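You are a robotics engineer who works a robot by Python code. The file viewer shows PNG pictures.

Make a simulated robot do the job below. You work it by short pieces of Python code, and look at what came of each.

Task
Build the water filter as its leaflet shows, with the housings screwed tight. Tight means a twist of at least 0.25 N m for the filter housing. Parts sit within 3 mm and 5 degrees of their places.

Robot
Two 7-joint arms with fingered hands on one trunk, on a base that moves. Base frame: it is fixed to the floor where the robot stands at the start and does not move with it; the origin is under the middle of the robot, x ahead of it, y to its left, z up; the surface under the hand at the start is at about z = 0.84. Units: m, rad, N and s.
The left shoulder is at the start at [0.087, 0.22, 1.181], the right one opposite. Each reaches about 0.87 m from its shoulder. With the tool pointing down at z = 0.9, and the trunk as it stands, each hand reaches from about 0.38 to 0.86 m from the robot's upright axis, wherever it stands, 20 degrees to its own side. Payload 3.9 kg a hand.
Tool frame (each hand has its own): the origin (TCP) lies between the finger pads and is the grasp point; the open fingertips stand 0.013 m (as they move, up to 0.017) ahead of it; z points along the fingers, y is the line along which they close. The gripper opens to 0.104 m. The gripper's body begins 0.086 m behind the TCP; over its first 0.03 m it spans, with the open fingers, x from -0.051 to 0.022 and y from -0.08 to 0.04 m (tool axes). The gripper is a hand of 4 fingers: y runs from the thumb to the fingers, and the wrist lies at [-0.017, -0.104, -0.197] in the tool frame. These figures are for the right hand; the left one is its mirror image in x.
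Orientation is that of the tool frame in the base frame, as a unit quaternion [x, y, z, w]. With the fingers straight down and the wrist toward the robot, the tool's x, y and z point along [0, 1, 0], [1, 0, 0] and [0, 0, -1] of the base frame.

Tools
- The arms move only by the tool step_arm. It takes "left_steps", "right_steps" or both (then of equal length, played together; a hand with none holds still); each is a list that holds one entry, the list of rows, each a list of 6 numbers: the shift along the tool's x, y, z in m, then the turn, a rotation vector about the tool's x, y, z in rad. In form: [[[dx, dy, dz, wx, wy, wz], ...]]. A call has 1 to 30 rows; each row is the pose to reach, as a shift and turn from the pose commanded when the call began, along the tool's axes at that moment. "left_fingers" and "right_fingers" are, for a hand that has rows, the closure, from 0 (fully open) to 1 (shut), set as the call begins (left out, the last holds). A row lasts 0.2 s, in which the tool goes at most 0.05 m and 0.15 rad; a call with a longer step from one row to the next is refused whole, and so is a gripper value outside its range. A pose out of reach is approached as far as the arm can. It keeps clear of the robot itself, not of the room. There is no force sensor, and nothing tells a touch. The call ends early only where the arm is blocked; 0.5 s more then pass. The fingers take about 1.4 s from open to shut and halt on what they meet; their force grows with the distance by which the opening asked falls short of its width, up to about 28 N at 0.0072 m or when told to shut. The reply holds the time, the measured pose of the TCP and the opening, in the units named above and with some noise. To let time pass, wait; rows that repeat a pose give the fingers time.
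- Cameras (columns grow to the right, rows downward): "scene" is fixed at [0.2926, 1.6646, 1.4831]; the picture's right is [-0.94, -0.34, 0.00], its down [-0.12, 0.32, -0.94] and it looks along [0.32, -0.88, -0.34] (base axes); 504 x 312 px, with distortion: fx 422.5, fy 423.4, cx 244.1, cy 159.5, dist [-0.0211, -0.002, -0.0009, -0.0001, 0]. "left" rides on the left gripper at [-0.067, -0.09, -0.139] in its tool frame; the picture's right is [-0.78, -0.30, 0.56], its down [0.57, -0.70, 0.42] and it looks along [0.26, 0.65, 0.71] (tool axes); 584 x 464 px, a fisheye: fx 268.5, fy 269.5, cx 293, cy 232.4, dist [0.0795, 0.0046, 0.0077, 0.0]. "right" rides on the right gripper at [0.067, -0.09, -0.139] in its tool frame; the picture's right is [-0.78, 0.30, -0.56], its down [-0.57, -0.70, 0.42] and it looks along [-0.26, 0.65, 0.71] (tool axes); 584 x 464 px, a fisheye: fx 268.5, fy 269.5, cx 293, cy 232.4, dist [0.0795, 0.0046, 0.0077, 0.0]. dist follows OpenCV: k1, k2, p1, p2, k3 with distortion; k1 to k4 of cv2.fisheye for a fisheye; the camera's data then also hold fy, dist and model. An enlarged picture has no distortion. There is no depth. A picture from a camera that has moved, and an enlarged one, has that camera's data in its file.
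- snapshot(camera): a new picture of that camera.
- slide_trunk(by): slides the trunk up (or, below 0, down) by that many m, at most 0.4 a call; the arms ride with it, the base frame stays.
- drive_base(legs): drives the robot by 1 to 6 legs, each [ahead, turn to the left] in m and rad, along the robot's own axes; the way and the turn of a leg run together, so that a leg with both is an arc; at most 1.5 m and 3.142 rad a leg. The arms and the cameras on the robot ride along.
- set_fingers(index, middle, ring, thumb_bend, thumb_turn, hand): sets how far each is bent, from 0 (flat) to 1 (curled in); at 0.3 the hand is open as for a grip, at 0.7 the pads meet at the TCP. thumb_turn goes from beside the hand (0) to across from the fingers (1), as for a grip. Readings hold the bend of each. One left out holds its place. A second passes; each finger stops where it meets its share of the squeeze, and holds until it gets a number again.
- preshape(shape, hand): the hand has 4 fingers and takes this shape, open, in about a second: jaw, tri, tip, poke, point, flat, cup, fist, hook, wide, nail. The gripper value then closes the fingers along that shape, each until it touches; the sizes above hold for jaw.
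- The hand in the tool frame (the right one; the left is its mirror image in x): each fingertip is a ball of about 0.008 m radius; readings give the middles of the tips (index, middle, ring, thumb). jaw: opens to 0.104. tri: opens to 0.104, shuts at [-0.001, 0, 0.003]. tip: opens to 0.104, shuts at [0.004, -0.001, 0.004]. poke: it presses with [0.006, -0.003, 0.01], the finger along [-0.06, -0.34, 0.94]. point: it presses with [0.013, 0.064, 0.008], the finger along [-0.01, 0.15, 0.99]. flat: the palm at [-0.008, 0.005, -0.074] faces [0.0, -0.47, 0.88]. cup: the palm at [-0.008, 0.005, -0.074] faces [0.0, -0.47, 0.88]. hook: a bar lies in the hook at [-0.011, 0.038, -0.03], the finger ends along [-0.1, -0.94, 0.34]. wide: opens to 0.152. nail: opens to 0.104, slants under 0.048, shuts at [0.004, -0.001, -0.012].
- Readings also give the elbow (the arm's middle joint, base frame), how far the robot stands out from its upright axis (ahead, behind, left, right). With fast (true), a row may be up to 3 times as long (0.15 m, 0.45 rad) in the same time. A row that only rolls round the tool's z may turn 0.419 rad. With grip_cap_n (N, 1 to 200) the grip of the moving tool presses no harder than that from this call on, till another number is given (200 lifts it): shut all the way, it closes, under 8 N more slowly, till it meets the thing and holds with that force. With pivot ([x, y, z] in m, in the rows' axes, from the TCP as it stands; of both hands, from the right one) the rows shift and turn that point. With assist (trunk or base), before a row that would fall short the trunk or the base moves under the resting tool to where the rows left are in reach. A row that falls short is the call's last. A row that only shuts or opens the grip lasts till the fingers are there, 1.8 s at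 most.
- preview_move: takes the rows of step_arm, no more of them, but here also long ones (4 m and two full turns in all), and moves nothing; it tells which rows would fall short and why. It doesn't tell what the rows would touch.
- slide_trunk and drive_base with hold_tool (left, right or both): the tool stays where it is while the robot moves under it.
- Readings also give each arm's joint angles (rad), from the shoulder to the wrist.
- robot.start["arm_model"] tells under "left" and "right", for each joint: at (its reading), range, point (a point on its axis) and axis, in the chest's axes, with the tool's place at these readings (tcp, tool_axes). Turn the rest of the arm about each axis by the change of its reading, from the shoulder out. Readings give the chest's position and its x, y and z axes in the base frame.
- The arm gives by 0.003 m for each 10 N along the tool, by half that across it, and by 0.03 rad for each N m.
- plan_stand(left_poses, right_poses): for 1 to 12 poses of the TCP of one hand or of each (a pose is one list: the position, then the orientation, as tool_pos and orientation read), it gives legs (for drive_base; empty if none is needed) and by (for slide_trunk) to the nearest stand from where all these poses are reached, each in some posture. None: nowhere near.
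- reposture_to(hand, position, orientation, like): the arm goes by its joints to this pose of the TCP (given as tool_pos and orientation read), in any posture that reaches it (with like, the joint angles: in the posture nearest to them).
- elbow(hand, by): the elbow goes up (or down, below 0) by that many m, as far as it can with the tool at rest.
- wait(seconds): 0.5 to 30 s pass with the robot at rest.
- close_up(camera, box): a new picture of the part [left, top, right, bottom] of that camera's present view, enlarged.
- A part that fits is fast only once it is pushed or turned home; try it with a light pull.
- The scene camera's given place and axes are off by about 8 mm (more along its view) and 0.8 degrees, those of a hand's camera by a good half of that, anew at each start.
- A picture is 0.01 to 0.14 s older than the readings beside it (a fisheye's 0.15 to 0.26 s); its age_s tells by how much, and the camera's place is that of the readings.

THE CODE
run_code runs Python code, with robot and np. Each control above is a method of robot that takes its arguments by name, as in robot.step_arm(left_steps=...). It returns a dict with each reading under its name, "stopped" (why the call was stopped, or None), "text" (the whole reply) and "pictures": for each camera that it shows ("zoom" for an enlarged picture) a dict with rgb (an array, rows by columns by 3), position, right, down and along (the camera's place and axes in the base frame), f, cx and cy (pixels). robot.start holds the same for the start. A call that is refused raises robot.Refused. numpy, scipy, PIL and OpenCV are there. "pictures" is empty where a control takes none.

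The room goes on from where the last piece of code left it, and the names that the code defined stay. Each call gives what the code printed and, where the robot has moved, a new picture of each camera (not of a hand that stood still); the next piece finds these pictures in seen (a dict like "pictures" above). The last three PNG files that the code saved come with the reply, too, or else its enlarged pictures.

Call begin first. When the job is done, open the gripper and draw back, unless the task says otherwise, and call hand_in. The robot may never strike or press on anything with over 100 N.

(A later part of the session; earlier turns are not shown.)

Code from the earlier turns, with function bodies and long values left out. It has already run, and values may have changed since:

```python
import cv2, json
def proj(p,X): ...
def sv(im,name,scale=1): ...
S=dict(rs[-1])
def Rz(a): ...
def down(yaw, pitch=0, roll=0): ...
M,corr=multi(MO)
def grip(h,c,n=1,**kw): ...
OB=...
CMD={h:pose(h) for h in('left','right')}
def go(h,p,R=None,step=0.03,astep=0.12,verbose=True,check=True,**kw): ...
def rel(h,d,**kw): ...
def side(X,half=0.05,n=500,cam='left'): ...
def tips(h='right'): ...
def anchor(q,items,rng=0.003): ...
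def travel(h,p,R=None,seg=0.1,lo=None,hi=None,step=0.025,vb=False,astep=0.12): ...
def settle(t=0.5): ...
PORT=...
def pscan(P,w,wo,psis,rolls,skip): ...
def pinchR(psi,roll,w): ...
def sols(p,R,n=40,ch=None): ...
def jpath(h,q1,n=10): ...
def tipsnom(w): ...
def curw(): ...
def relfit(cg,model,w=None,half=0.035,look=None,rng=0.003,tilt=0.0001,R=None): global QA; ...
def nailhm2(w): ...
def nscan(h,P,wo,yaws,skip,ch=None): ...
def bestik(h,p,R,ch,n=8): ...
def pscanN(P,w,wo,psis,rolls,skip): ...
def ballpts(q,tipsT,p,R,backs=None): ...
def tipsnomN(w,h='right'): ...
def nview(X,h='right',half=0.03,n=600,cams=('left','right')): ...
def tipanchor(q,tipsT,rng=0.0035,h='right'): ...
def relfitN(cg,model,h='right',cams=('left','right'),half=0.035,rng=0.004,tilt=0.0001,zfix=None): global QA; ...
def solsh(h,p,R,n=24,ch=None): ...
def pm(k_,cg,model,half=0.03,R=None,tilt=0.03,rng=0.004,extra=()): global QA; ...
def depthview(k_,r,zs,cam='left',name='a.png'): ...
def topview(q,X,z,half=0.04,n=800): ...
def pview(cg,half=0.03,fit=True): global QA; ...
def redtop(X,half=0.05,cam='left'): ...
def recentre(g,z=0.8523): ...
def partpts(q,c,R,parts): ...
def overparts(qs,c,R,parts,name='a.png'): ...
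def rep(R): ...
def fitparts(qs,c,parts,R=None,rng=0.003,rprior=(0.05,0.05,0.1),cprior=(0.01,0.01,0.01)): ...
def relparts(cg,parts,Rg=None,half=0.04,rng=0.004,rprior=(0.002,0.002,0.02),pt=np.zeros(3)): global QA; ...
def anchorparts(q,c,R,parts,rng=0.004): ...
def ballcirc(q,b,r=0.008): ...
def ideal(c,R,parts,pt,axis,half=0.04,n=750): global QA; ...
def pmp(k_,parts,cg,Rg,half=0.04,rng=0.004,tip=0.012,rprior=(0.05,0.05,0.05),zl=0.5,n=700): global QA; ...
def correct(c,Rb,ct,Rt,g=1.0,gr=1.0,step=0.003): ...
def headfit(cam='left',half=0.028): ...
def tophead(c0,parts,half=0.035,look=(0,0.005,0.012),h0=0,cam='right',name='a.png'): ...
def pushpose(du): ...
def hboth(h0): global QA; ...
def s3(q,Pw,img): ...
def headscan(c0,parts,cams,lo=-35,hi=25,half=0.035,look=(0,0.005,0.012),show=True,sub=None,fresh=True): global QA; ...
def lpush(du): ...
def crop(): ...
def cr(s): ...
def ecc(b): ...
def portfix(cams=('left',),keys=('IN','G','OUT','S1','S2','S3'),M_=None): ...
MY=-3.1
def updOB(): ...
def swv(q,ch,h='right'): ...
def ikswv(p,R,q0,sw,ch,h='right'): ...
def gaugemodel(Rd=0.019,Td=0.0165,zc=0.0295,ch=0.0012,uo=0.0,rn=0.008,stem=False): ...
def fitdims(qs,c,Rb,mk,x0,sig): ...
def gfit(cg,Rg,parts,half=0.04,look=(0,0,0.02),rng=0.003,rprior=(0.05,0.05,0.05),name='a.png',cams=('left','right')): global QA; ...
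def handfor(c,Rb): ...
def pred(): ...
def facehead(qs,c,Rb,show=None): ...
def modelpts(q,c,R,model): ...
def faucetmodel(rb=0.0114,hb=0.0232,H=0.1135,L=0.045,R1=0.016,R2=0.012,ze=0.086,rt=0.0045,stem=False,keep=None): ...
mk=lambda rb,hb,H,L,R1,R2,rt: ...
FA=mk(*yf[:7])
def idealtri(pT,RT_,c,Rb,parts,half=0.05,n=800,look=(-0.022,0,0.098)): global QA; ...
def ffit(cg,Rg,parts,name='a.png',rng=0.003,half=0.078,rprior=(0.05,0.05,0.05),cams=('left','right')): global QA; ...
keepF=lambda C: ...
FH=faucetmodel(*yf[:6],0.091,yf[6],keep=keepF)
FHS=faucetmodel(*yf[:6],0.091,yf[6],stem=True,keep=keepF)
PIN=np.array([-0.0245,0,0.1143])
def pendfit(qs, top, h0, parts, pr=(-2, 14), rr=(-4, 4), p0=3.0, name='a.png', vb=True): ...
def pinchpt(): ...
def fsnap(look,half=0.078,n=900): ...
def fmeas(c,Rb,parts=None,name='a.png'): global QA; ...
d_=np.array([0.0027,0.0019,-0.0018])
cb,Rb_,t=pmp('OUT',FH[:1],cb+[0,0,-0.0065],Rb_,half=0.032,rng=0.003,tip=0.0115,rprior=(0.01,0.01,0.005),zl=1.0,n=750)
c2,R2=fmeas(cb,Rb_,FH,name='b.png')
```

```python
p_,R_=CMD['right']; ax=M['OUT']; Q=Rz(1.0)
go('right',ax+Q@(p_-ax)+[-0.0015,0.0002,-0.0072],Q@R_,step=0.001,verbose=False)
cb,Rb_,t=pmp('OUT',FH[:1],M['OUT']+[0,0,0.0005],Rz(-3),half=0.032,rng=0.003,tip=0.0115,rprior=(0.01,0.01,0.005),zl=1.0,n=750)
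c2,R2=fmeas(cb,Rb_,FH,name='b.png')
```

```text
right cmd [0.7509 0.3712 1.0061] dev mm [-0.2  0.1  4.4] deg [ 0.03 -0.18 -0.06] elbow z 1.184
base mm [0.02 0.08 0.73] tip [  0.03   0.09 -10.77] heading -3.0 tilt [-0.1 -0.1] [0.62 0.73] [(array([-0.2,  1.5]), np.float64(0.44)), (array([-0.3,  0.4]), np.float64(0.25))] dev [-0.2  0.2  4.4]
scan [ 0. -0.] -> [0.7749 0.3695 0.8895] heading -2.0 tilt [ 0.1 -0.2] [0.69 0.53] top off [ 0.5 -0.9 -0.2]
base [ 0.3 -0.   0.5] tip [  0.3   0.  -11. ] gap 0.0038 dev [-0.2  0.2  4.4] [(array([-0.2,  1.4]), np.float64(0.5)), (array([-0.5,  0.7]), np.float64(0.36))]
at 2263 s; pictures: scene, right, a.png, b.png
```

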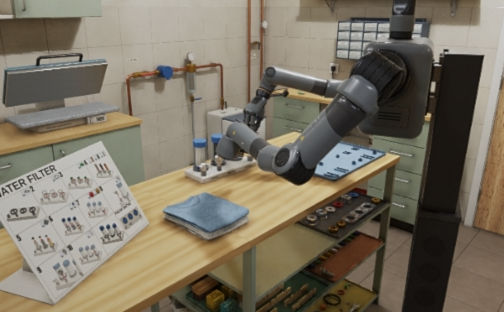

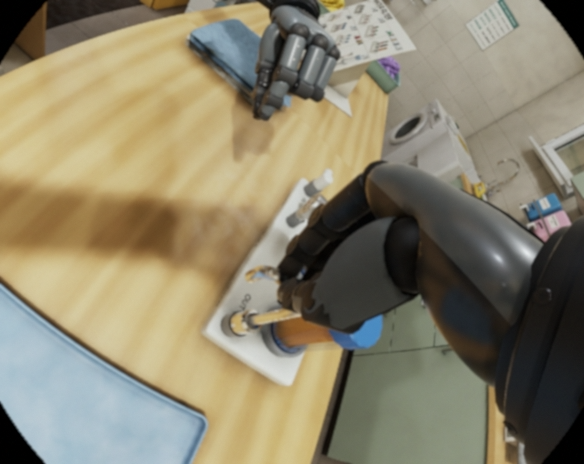

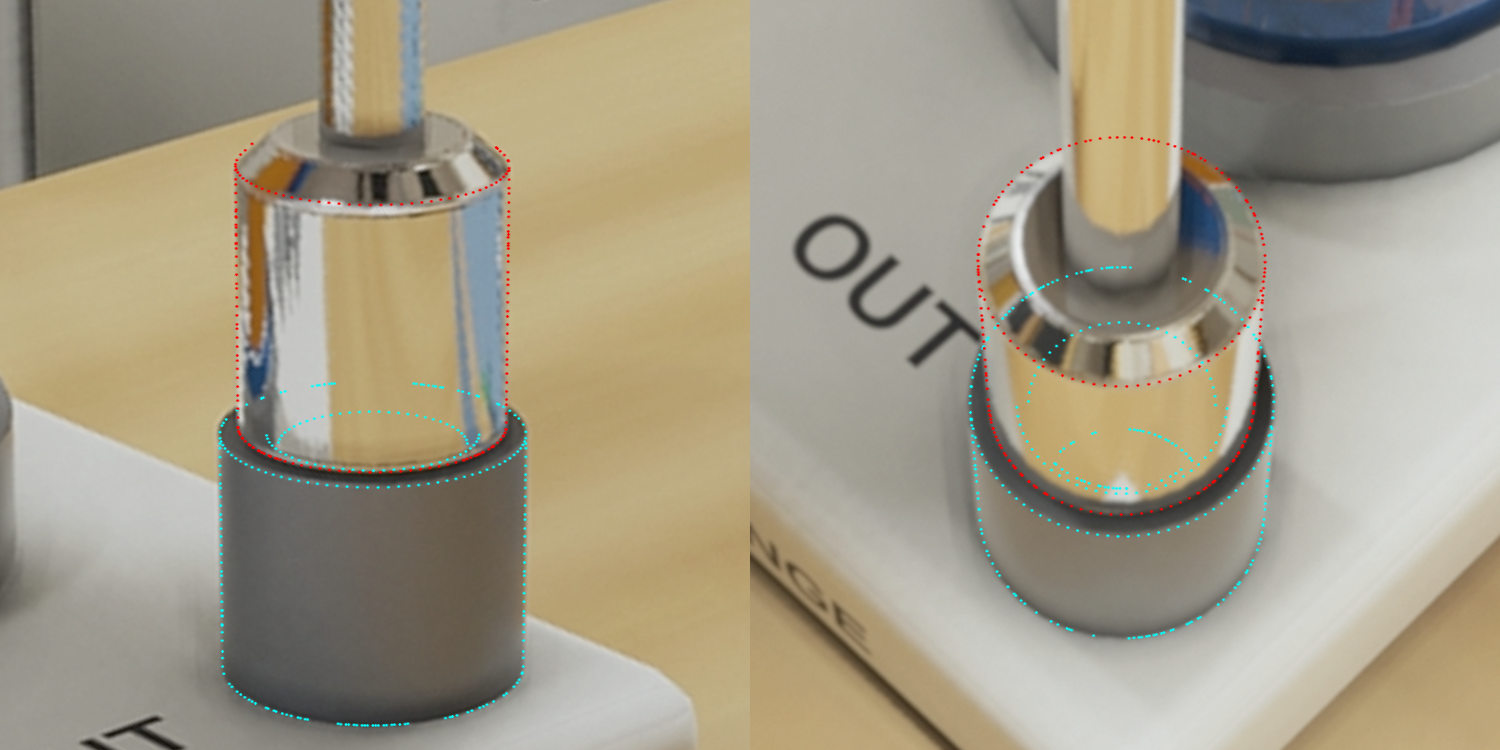

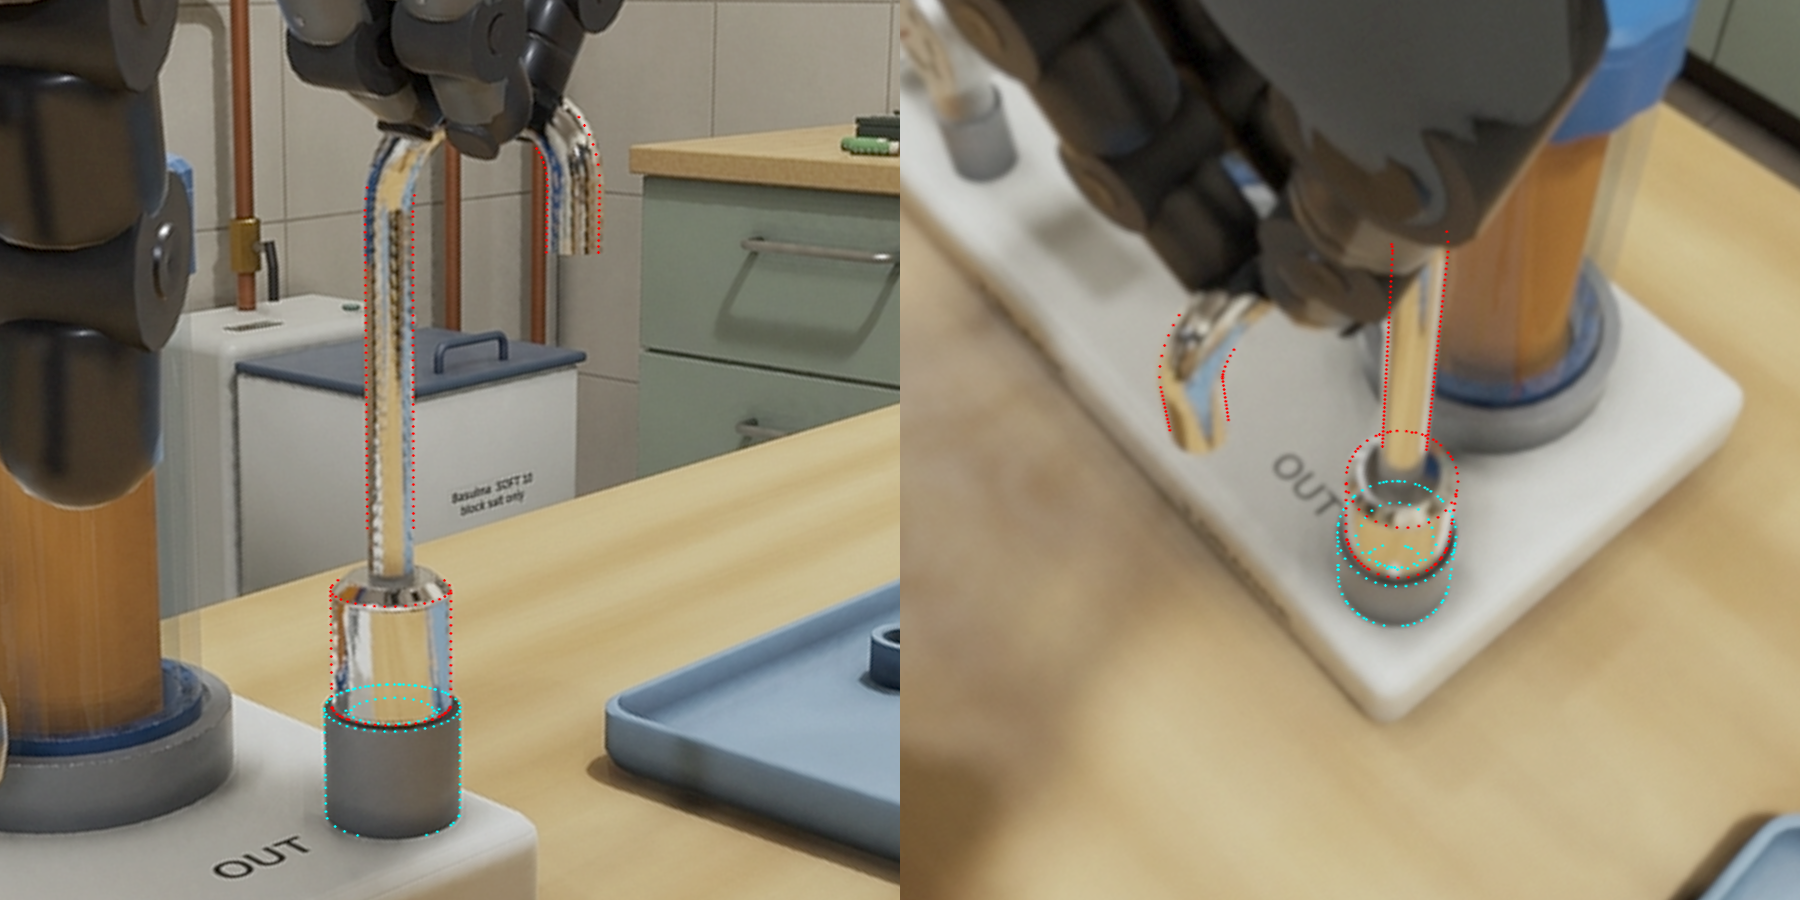

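```python
rel('right',[0,0,0.0018],step=0.0009,verbose=False)
grip('right',0.88,3,grip_cap_n=5)
grip('right',0.68,3,grip_cap_n=5)
cO=M['OUT']+[0,0,0.0006]
c2,R2=fmeas(cO,Rz(-2.5),FH,name='b.png')
print(((tips()[[0,1,3]]-cO-Rz(MY)@PIN)*1000).round(1))
```

```text
scan [ 0. -0.] -> [0.7748 0.3697 0.8893] heading -3.1 tilt [ 0.5 -0.7] [0.74 0.45] top off [ 1.2 -1.  -0.1]
base [0.2 0.2 0.3] tip [  0.1   0.3 -11.2] gap 0.0309 dev [-0.7 -0.1  1. ] [(array([-0.4,  0. ]), np.float64(0.5)), (array([-0.5, -0.9]), np.float64(0.34))]
[[ -8.8  24.   -0.5]
 [ 10.2  24.8   0.8]
 [  1.1 -25.4   2.1]]
at 2267 s; pictures: scene, right, b.png
```

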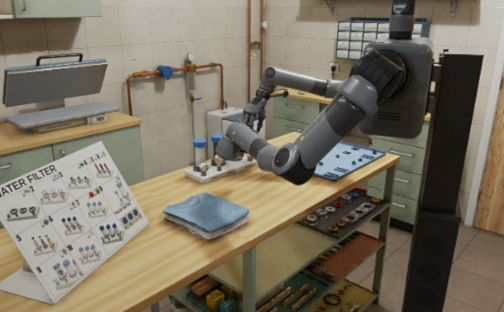

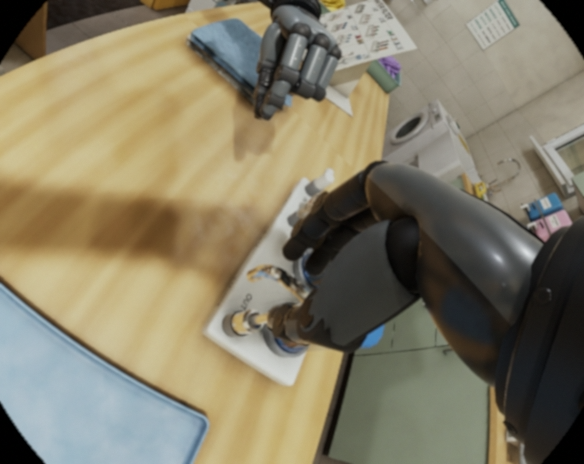

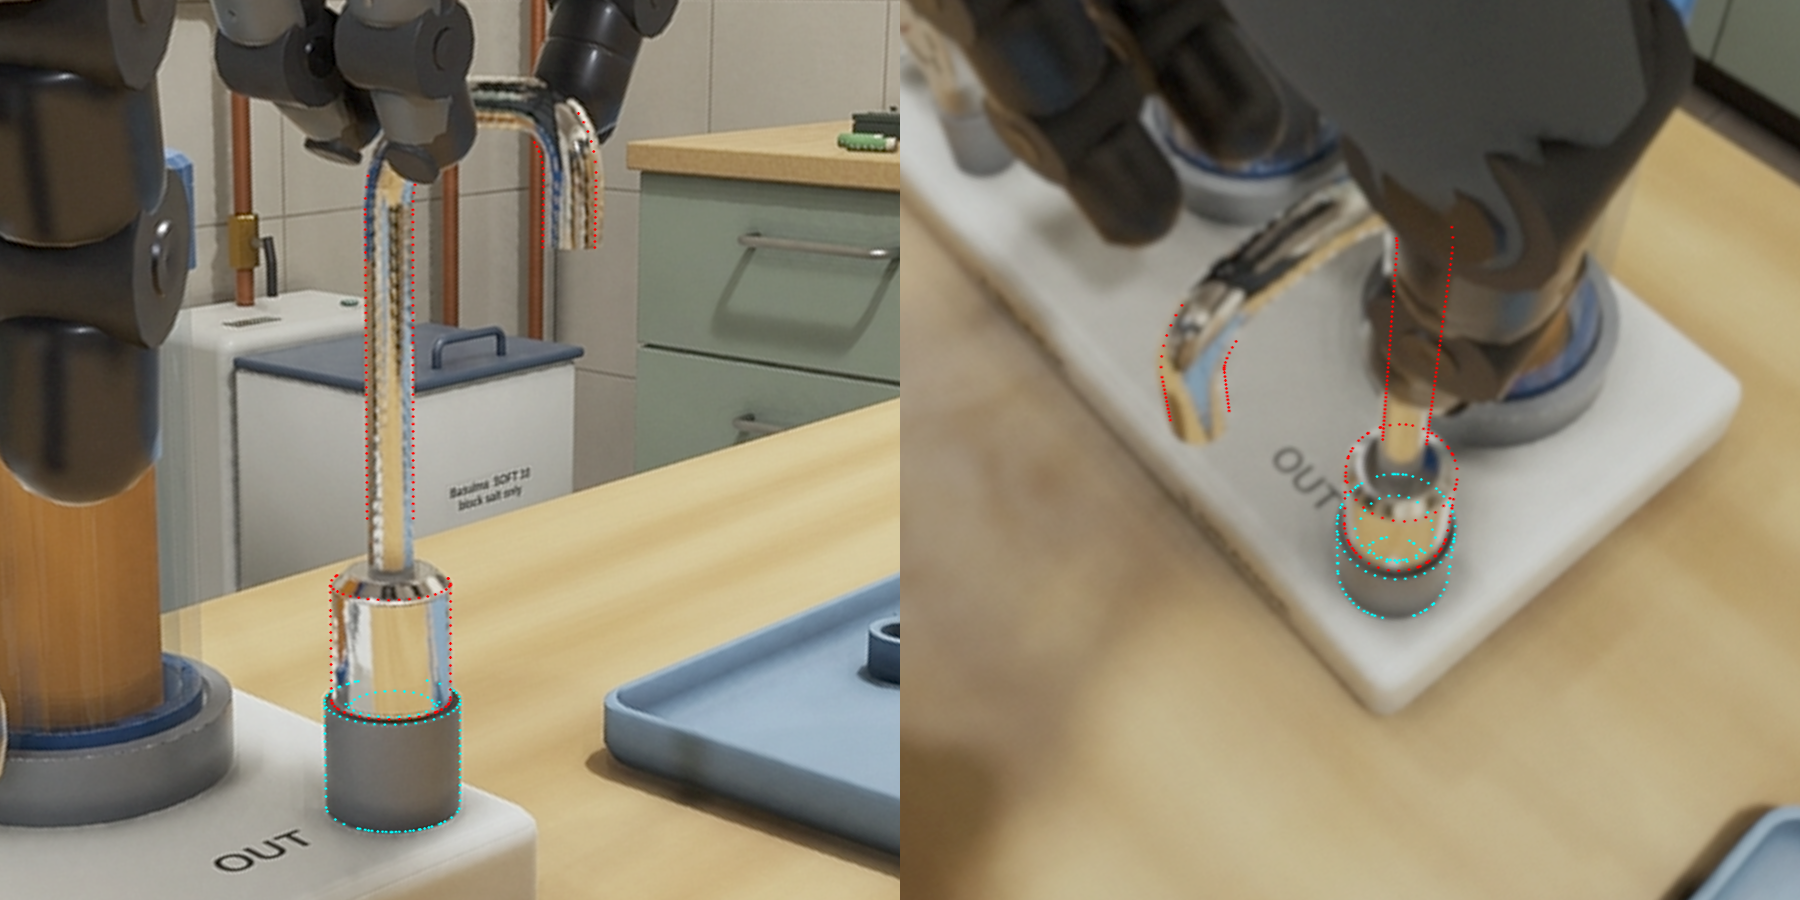

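```python
rel('right',[0,0,0.03],step=0.005)
rel('right',[0,0,0.035],step=0.01)
OB['faucet']=[(cO[0],cO[1],0.0115,0.916)]+[(cO[0]-x,cO[1]+x*0.054,0.0048,1.009) for x in np.linspace(0,0.045,6)]
travel('right',[0.78,0.46,1.07],down(90),lo=45,hi=70)
settle()
q=side(cO+[-0.02,0,0.06],0.07,1100,'right'); print(q['position'])
tv=topview(q,cO+[-0.015,0.0,0],cO[2]+0.1143,0.05,900); sv(tv,'b.png')
qs=[anchor(side(M['OUT']+[-0.015,0,0.056],0.082,900,c_),[(M['OUT'],PORT['OUT'])],0.004) for c_ in('left','right')]
c,Rb,inl=fitparts(qs,cO,FA,Rz(-2.5),0.0015,(0.01,0.01,0.05),(0.002,0.002,0.002)); overparts(qs,c,Rb,FA); print(((c-M['OUT'])*1000).round(2),rep(Rb),inl,[q['anch'] for q in qs])
```

```text
right cmd [0.7509 0.3712 1.0379] dev mm [-0.3 -1.4  1.9] deg [-0.13  0.02 -0.07] elbow z 1.195
right cmd [0.7509 0.3712 1.0729] dev mm [-1.  -1.7  2. ] deg [-0.13  0.02 -0.07] elbow z 1.2063
right cmd [0.78 0.46 1.07] dev [-2.9  0.1  1.4] [ 0.05 -0.22 -0.04] q [ 0.8  0.7 -0.4  1.3  1.4 -1.4 -0.9] elbow z 1.2186 gap 0.031
[0.7107 0.3709 1.207 ]
[-0.66  1.34  0.78] heading -3.5 tilt [ 0.2 -0.7] [0.64 0.35] [(array([0.4, 0. ]), np.float64(0.52)), (array([ 0.2, -1.8]), np.float64(0.21))]
at 2272 s; pictures: scene, right, b.png, a.png
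```

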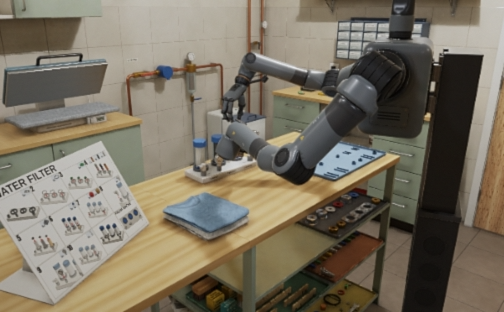

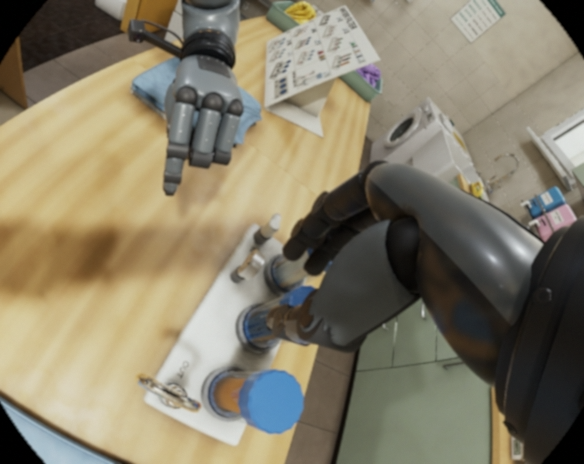

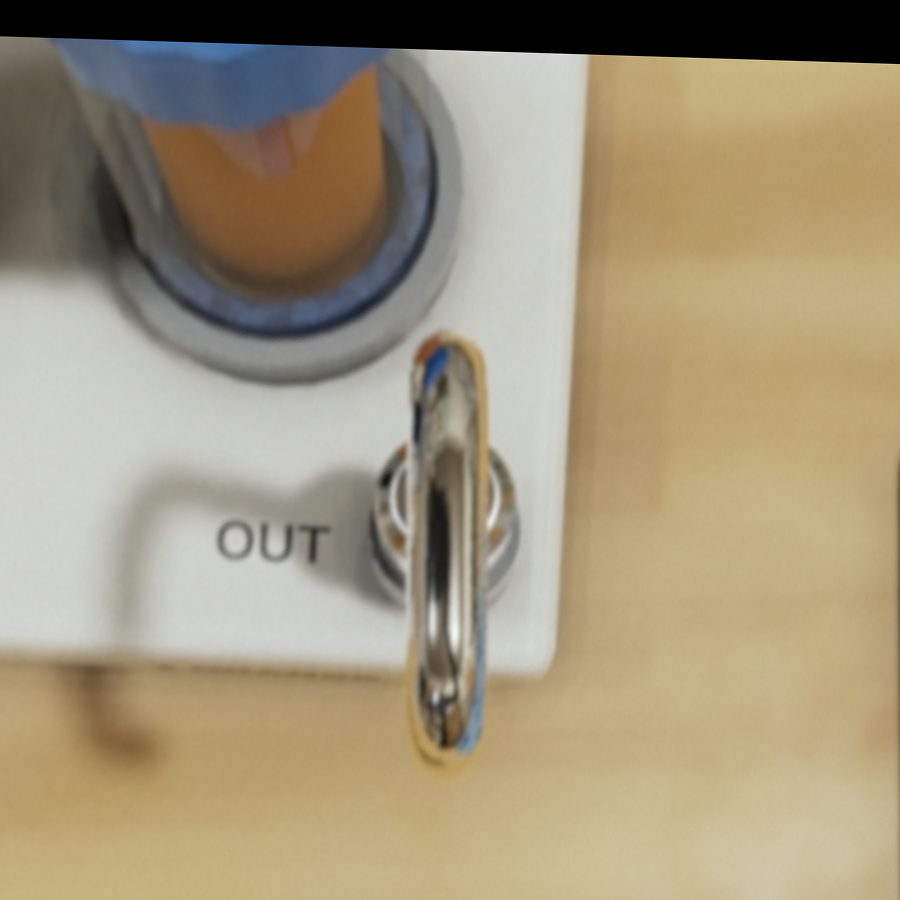

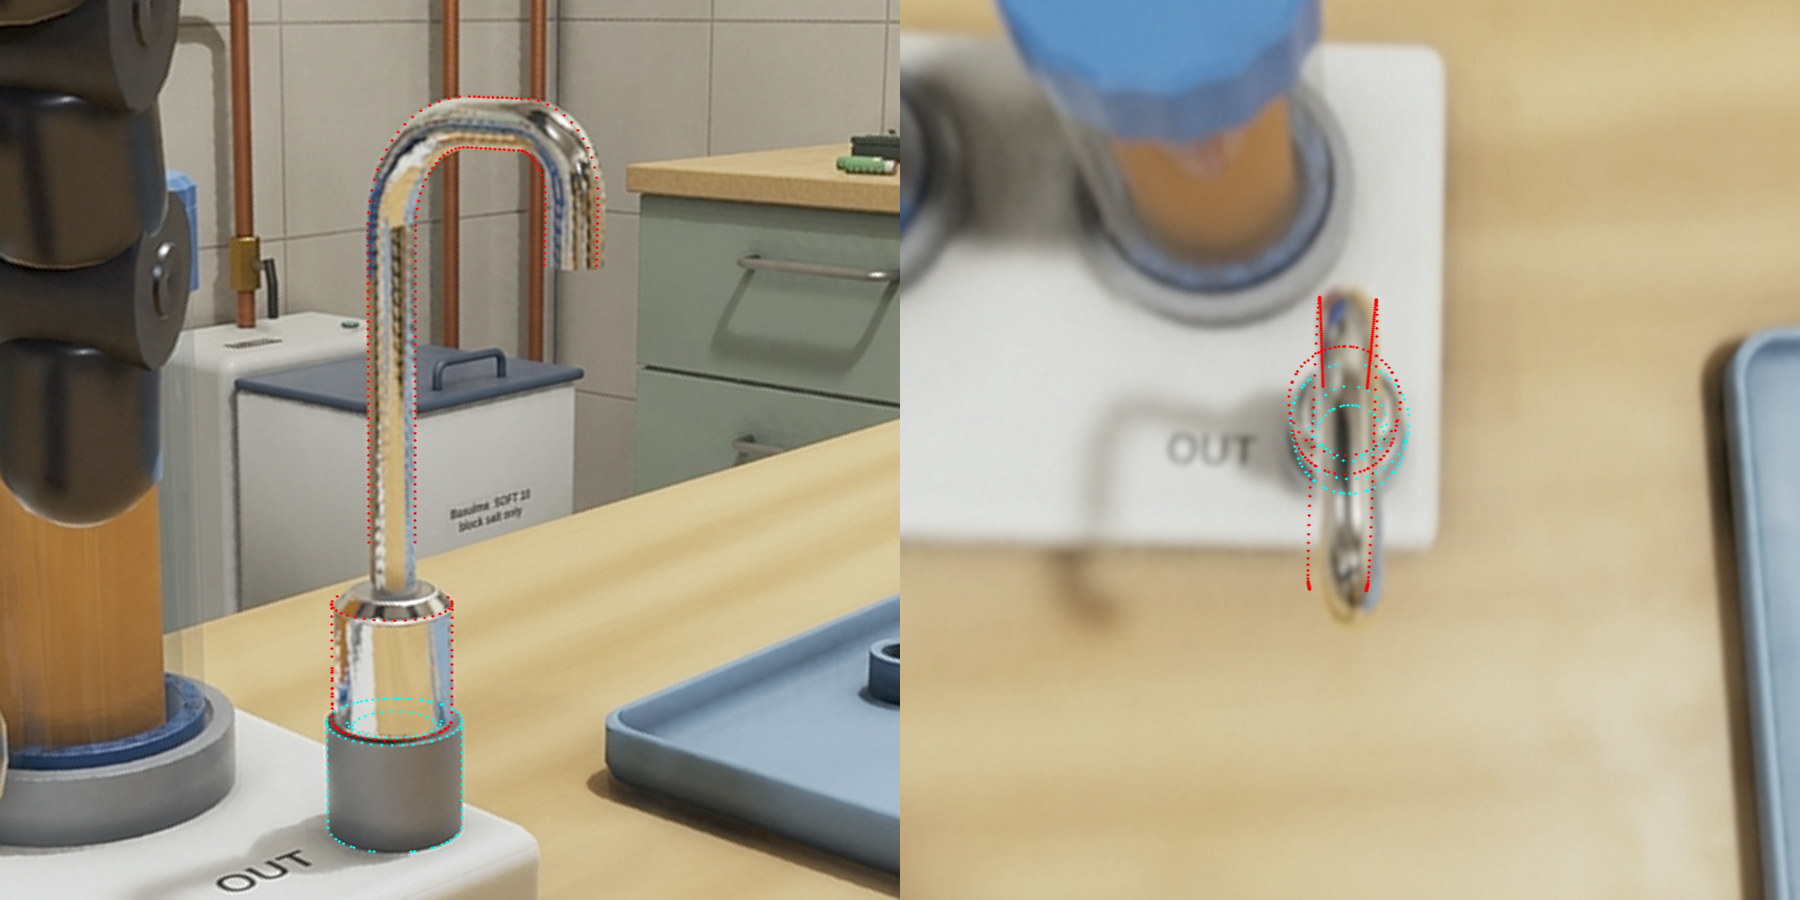

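```python
def topheadF(show='b.png'):
    settle(); q=side(cO+[-0.02,0,0.06],0.07,1100,'right')
    tv=topview(q,cO+[-0.015,0.0,0],cO[2]+0.1143,0.05,900)
    if show: sv(tv,show)
    return tv,q
tv0,q_=topheadF(None)
c_=cv2.resize(tv0[300:800,370:600],None,fx=3,fy=2,interpolation=cv2.INTER_CUBIC)
for x in range(0,690,30): cv2.line(c_,(x,0),(x,12),(255,0,0),1)
for x in (411,487): cv2.line(c_,((x-370)*3,0),((x-370)*3,999),(255,0,0),1)
sv(c_,'b.png')
def leftref():
    settle(); return side(cO+[-0.022,0,0.095],0.04,800,'left')
LR=leftref(); sv(LR['rgb'],'a.png')
print(proj(LR,np.array([cO+[0,0,0.08],cO+Rz(-0.7)@np.array([-0.045,0,0.095]),cO+Rz(-3.1)@np.array([-0.045,0,0.095])])))
```

```text
[[244.1773 526.5887]
 [573.5519 417.5872]
 [560.4209 419.2014]]
at 2273 s; pictures: scene, b.png, a.png
```

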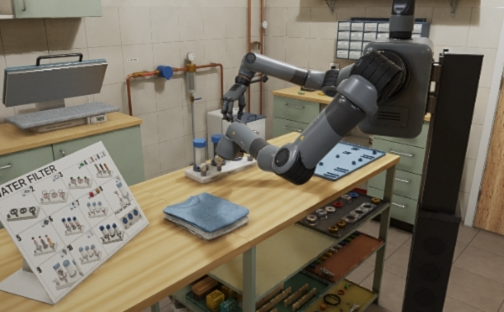

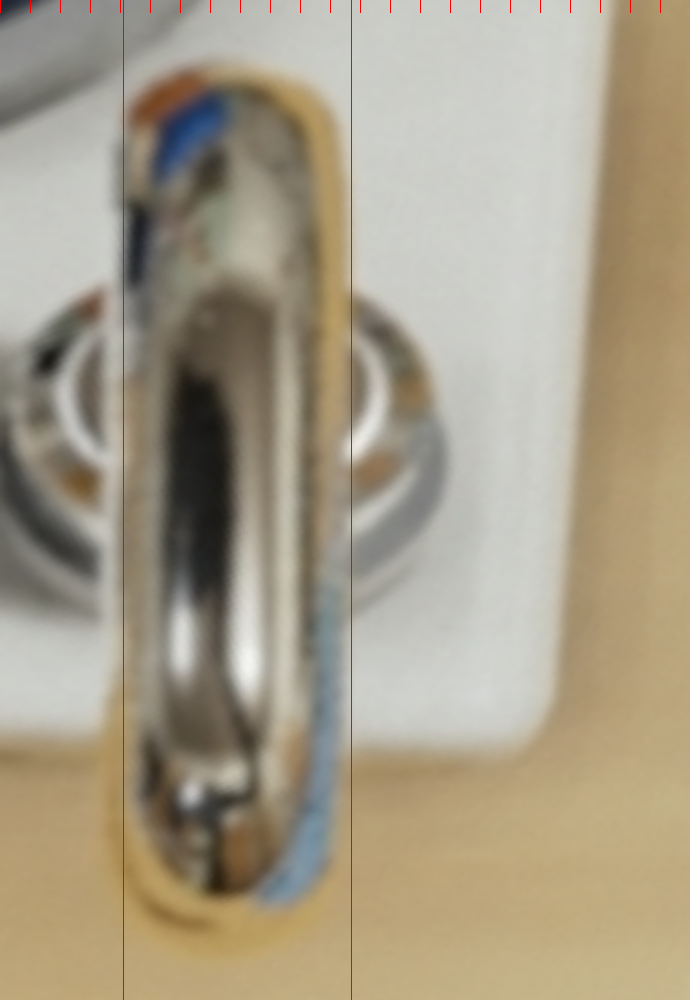

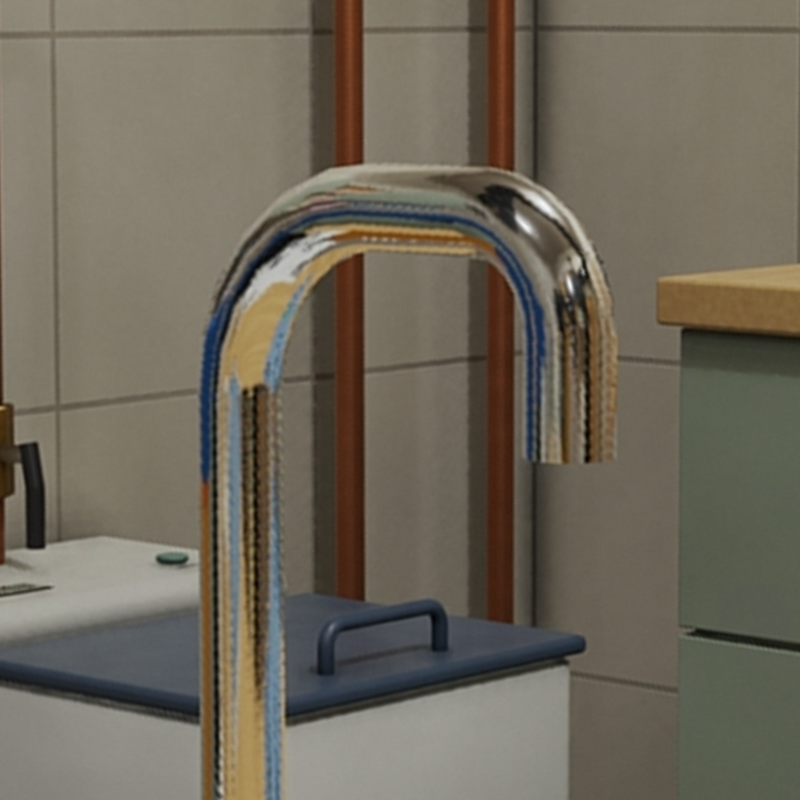

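```python
def shiftx(A,B,r0,r1,c0,c1):
    a=A[r0:r1,c0:c1].astype(np.float32); b=B[r0-12:r1+12,c0-40:c1+40].astype(np.float32)
    m=cv2.matchTemplate(cv2.GaussianBlur(b,(0,0),1.5),cv2.GaussianBlur(a,(0,0),1.5),cv2.TM_CCOEFF_NORMED); i,j=np.unravel_index(m.argmax(),m.shape); j=min(max(j,1),m.shape[1]-2)
    return j-40+0.5*(m[i,j-1]-m[i,j+1])/(m[i,j-1]-2*m[i,j]+m[i,j+1]),m.max()
def headF(name='a.png'):
    q=leftref(); a,ca=shiftx(LR['rgb'],q['rgb'],410,560,198,290); b,cb_=shiftx(LR['rgb'],q['rgb'],400,462,522,620)
    h=-0.8+(b-a)/5.5; print('tube %.1f (%.2f) spout %.1f (%.2f) heading %.2f'%(a,ca,b,cb_,h))
    if name: sv(q['rgb'],name)
    return h
Rn=down(88); grip('right',0.68,1); settle(); th=np.array(S['right_fingertips'][3]); print(th)
sp=cO+Rz(-0.8)@np.array([-0.045,0,0.100]); pN=sp+[0,-0.0044-0.0081-0.004,0]-Rn@th; print(pN)
travel('right',[pN[0],pN[1]-0.003,1.07],Rn,lo=45,hi=70)
go('right',pN+[0,-0.003,0.03],Rn,step=0.008)
go('right',pN+[0,-0.003,0],Rn,step=0.005)
settle(); print(((tips()-sp)*1000).round(1)); headF()
q=side(sp,0.04,800,'right'); sv(q['rgb'],'b.png')
```

```text
[-0.0002 -0.0256  0.0035]
[0.7303 0.3793 0.9931]
right cmd [0.7303 0.3763 1.07  ] dev [ 0.2 -0.   3.1] [ 0.02 -0.11 -0.04] q [ 0.5  0.9 -0.2  1.6  1.5 -1.5 -0.8] elbow z 1.1992 gap 0.031
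right cmd [0.7303 0.3763 1.0231] dev mm [0.1 0.7 0.7] deg [ 0.   -0.   -0.04] elbow z 1.1831
right cmd [0.7303 0.3763 0.9931] dev mm [ 0.2 -0.3  2.7] deg [ 0.11  0.02 -0.04] elbow z 1.1771
[[ -6.9  30.3   2.2]
 [ 12.1  29.9   1.9]
 [ 30.1  -2.3  60.4]
 [  0.1 -19.7   3. ]]
tube 1.2 (0.62) spout 0.3 (0.71) heading -0.96
at 2279 s; pictures: scene, right, a.png, b.png
```

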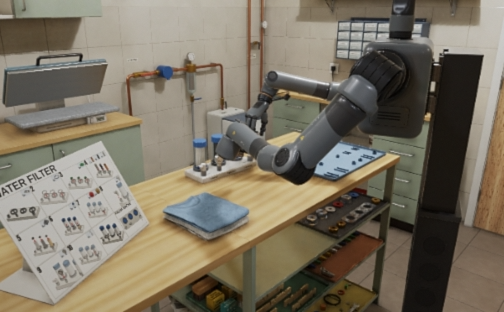

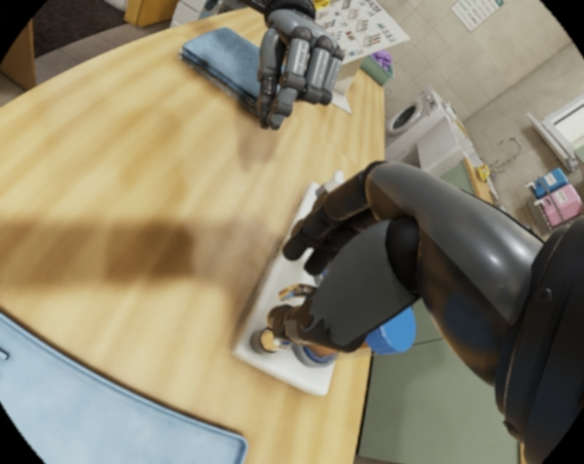

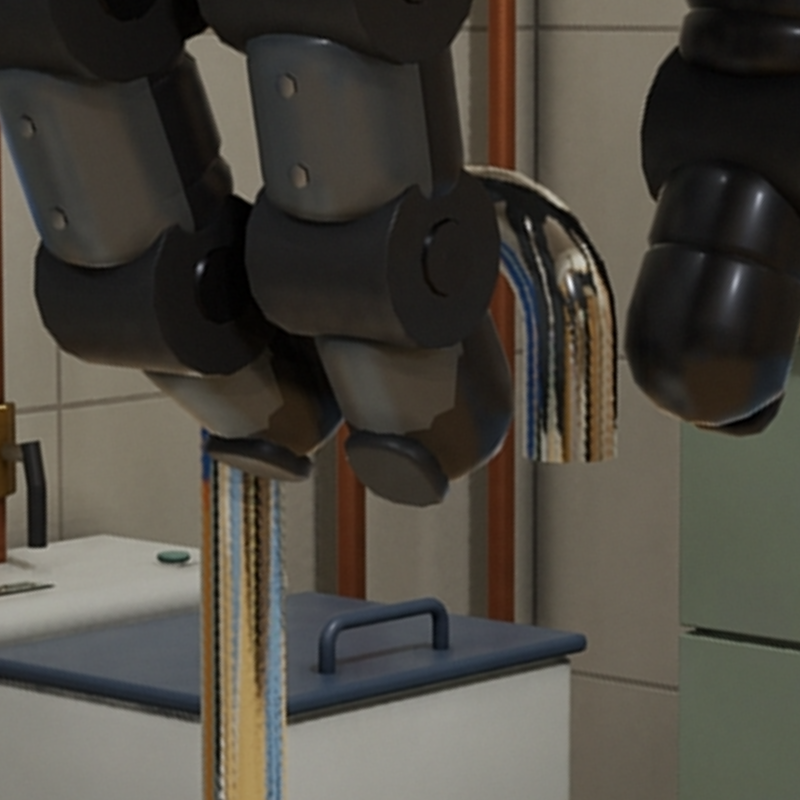

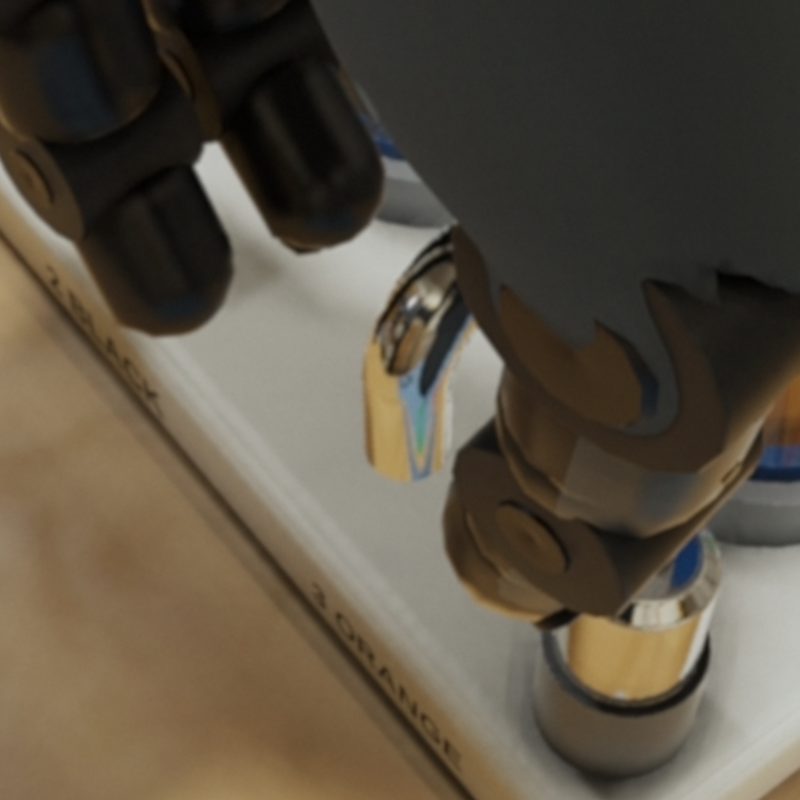

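```python
rel('right',[0,0.003,-0.0025],step=0.001,verbose=False)
LR2=leftref()
def headF(name='a.png'):
    q=leftref(); a,ca=shiftx(LR2['rgb'],q['rgb'],520,590,198,290); b,cb_=shiftx(LR2['rgb'],q['rgb'],415,470,560,612)
    h=-0.85+(b-a)/5.5; print('tube %.1f (%.2f) spout %.1f (%.2f) heading %.2f'%(a,ca,b,cb_,h),'thumb',((tips()[3]-sp)*1000).round(1))
    if name: sv(q['rgb'],name)
    return h,a,b
for c_ in np.arange(0.73,0.83,0.01):
    grip('right',c_,1,grip_cap_n=3); print(round(c_,2),end=' ')
    h_,a_,b_=headF()
    if b_<-6 or h_<-2: break
```

```text
0.73 tube 0.9 (0.98) spout 0.2 (0.97) heading -0.97 thumb [ -2.3 -15.    1.3]
0.74 tube 0.0 (0.99) spout -0.3 (0.97) heading -0.90 thumb [ -2.3 -15.8   0.8]
0.75 tube -0.0 (0.99) spout -0.4 (0.96) heading -0.93 thumb [ -2. -14.  -0.]
0.76 tube 0.7 (0.98) spout -0.1 (0.94) heading -1.00 thumb [ -2.6 -12.4   1.5]
0.77 tube -0.0 (0.99) spout -0.5 (0.95) heading -0.94 thumb [ -2.6 -12.4   1.5]
0.78 tube 1.2 (0.97) spout -4.0 (0.95) heading -1.80 thumb [ -1.5 -11.3   1.9]
0.79 tube 0.7 (0.97) spout -5.5 (0.94) heading -1.98 thumb [ -1.8 -12.1   1. ]
0.8 tube 2.5 (0.97) spout -17.4 (0.88) heading -4.45 thumb [ -2.3 -10.9   0.5]
at 2290 s; pictures: scene, right, a.png
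```

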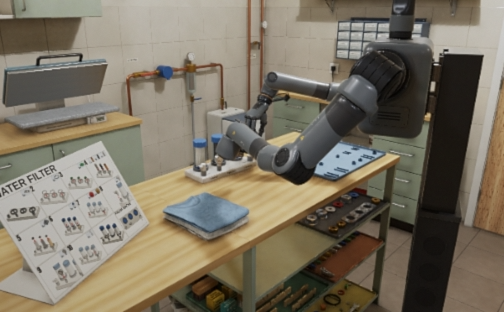

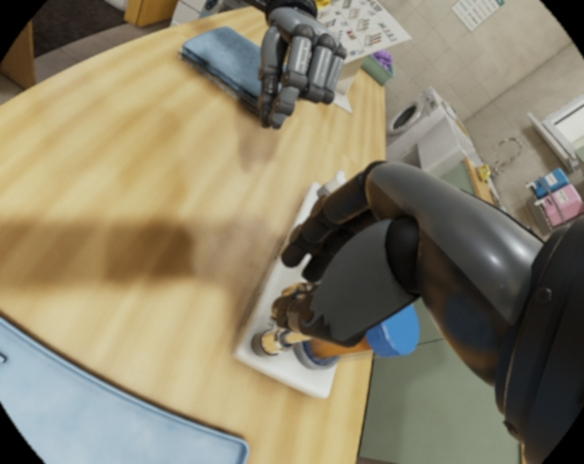

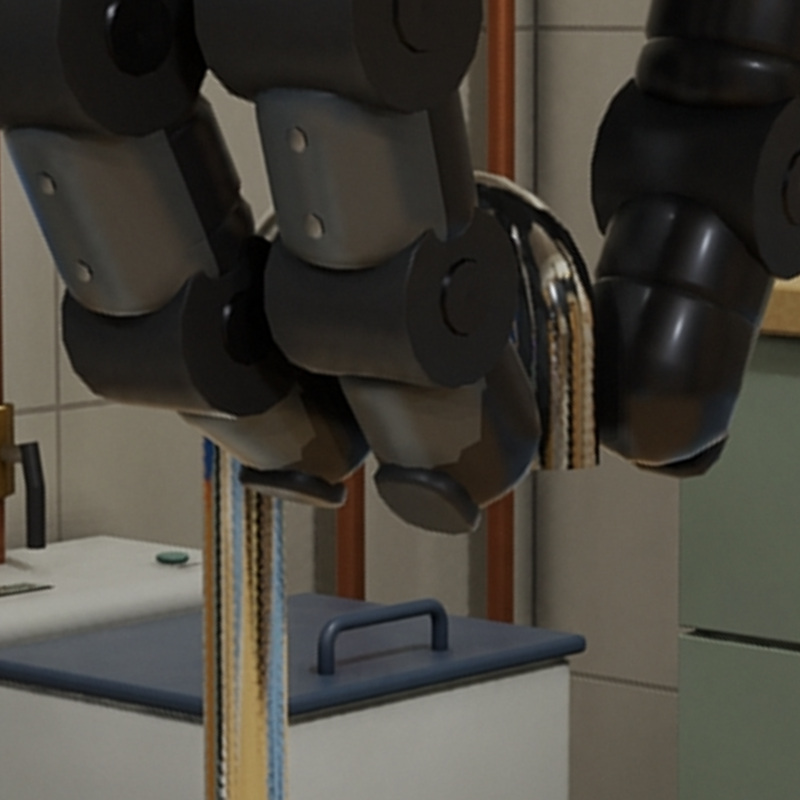

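```python
grip('right',0.66,3,grip_cap_n=5); headF(None)
rel('right',[0,0,0.04],step=0.006)
rel('right',[0,0,0.04],step=0.012)
headF('a.png')
travel('right',[0.78,0.46,1.07],down(90),lo=45,hi=70)
tv1,q_=topheadF(None)
def strip(tv):
    c_=cv2.resize(tv[300:800,340:600],None,fx=3,fy=2,interpolation=cv2.INTER_CUBIC)
    for x in range(0,780,30): cv2.line(c_,(x,0),(x,12),(255,0,0),1)
    return c_
sv(np.hstack([strip(tv0),strip(tv1)]),'b.png')
```

```text
tube 2.8 (0.98) spout -17.4 (0.96) heading -4.52 thumb [ -2.2 -17.9   1.9]
right cmd [0.7303 0.3793 1.0306] dev mm [-0.4 -0.3  0.5] deg [ 0.   -0.   -0.04] elbow z 1.186
right cmd [0.7303 0.3793 1.0706] dev mm [-1.5 -0.6  0.8] deg [ 0.02 -0.11 -0.04] elbow z 1.1969
tube 3.6 (0.96) spout -16.1 (0.90) heading -4.44 thumb [ -2.9 -17.3  78.8]
right cmd [0.78 0.46 1.07] dev [-2.8  0.6  2.4] [ 0.05 -0.22  0.07] q [ 0.8  0.7 -0.4  1.3  1.4 -1.5 -0.9] elbow z 1.2164 gap 0.0358
at 2297 s; pictures: scene, right, a.png, b.png
```

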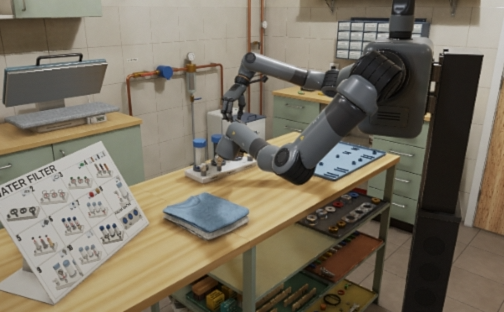

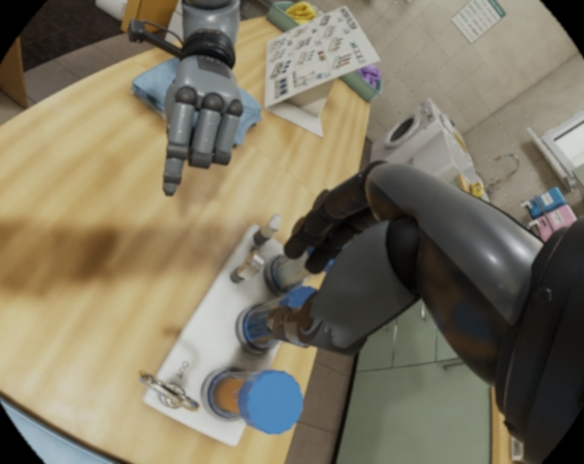

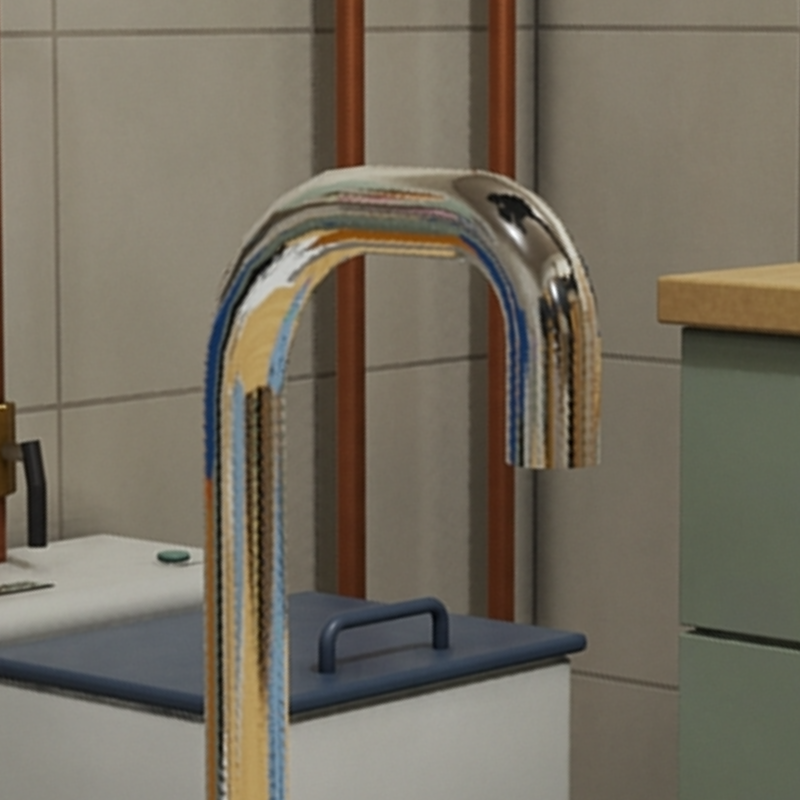

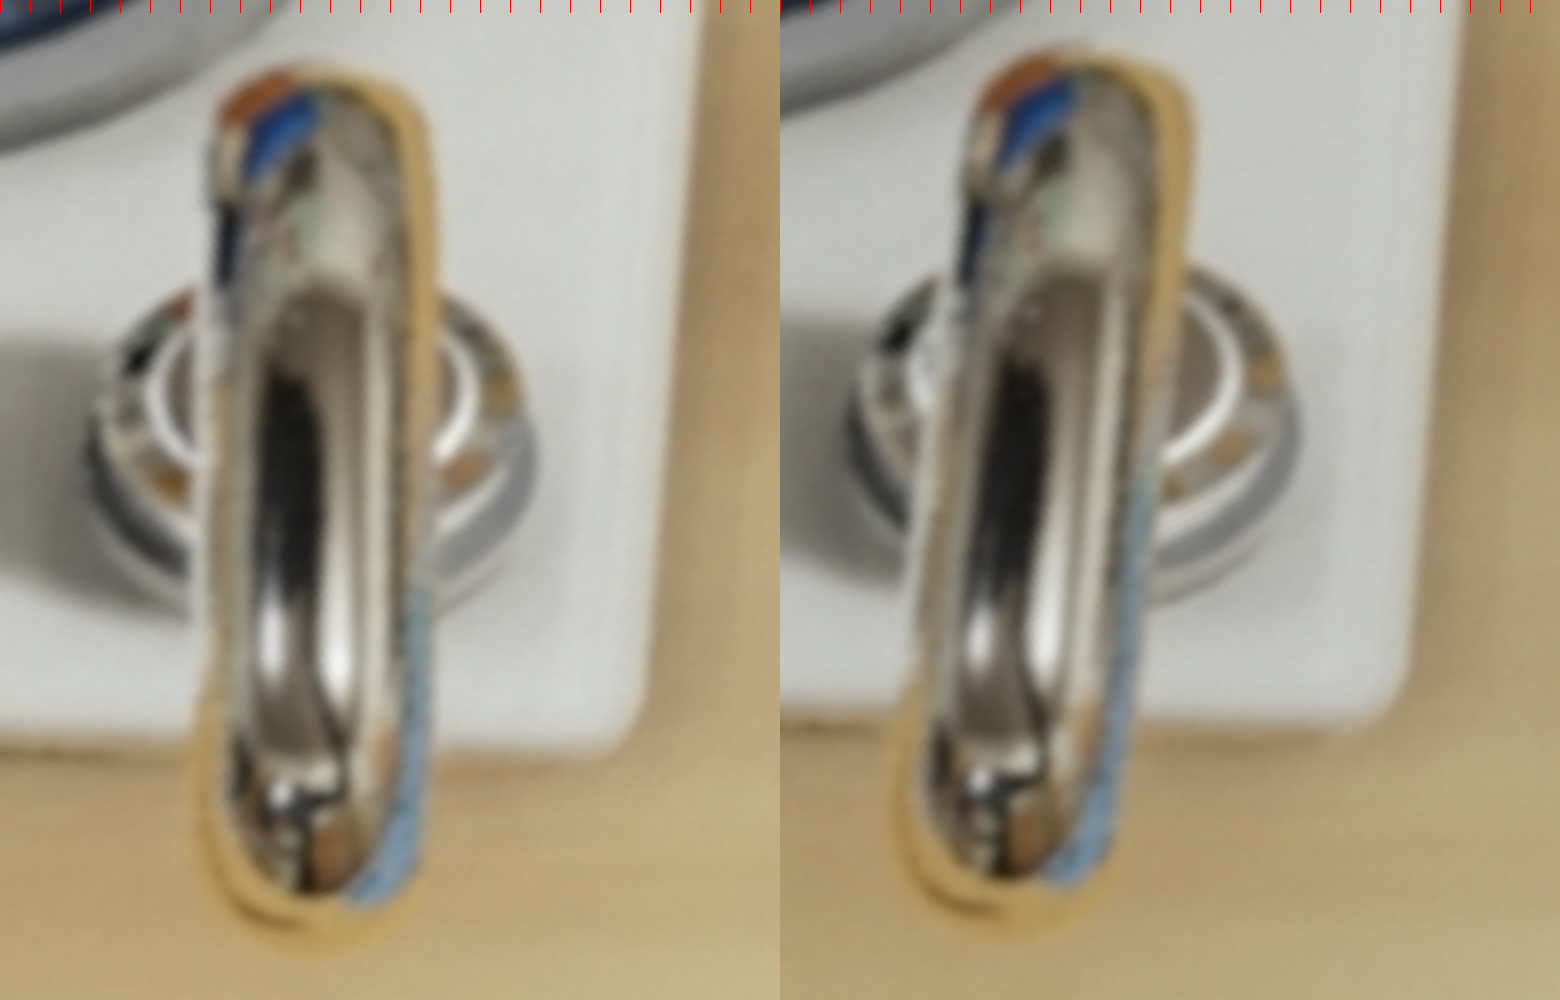

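```python
travel('right',[0.66,0.38,1.08],down(85,5),lo=45,hi=70)
travel('left',[0.62,0.66,1.03],down(-42,42))
travel('right',[0.60,0.42,1.02],pinchR(90,42,0.036),lo=40,hi=65)
settle()
a=side(np.array([0.80,0.50,0.92]),0.19,1100,'right'); b=side(np.array([0.80,0.50,0.92]),0.19,1100,'left')
sv(np.hstack([a['rgb'][200:900],b['rgb'][200:900]]),'a.png')
z=robot.close_up(camera='scene',box=[0,135,160,310])['pictures']['zoom']; sv(z['rgb'],'b.png',3)
```

```text
right cmd [0.66 0.38 1.08] dev [0.1 1.2 1.1] [-0.22 -0.29 -0.14] q [ 0.2  1.  -0.   1.9  1.5 -1.4 -0.7] elbow z 1.1834 gap 0.0359
left cmd [0.62 0.66 1.03] dev [-0.4  2.4 -0.4] [ 0.1  -0.06  0.02] q [ 0.4  0.6 -0.6  1.8  1.5 -0.5 -0.8] elbow z 1.124 gap 0.015
right cmd [0.6  0.42 1.02] dev [-1.8 -0.1  1.2] [-0.08 -0.21 -0.07] q [-0.3  0.7 -0.3  2.4  0.3 -0.8 -0.7] elbow z 1.1156 gap 0.0359
at 2304 s; pictures: scene, right, left, b.png
```

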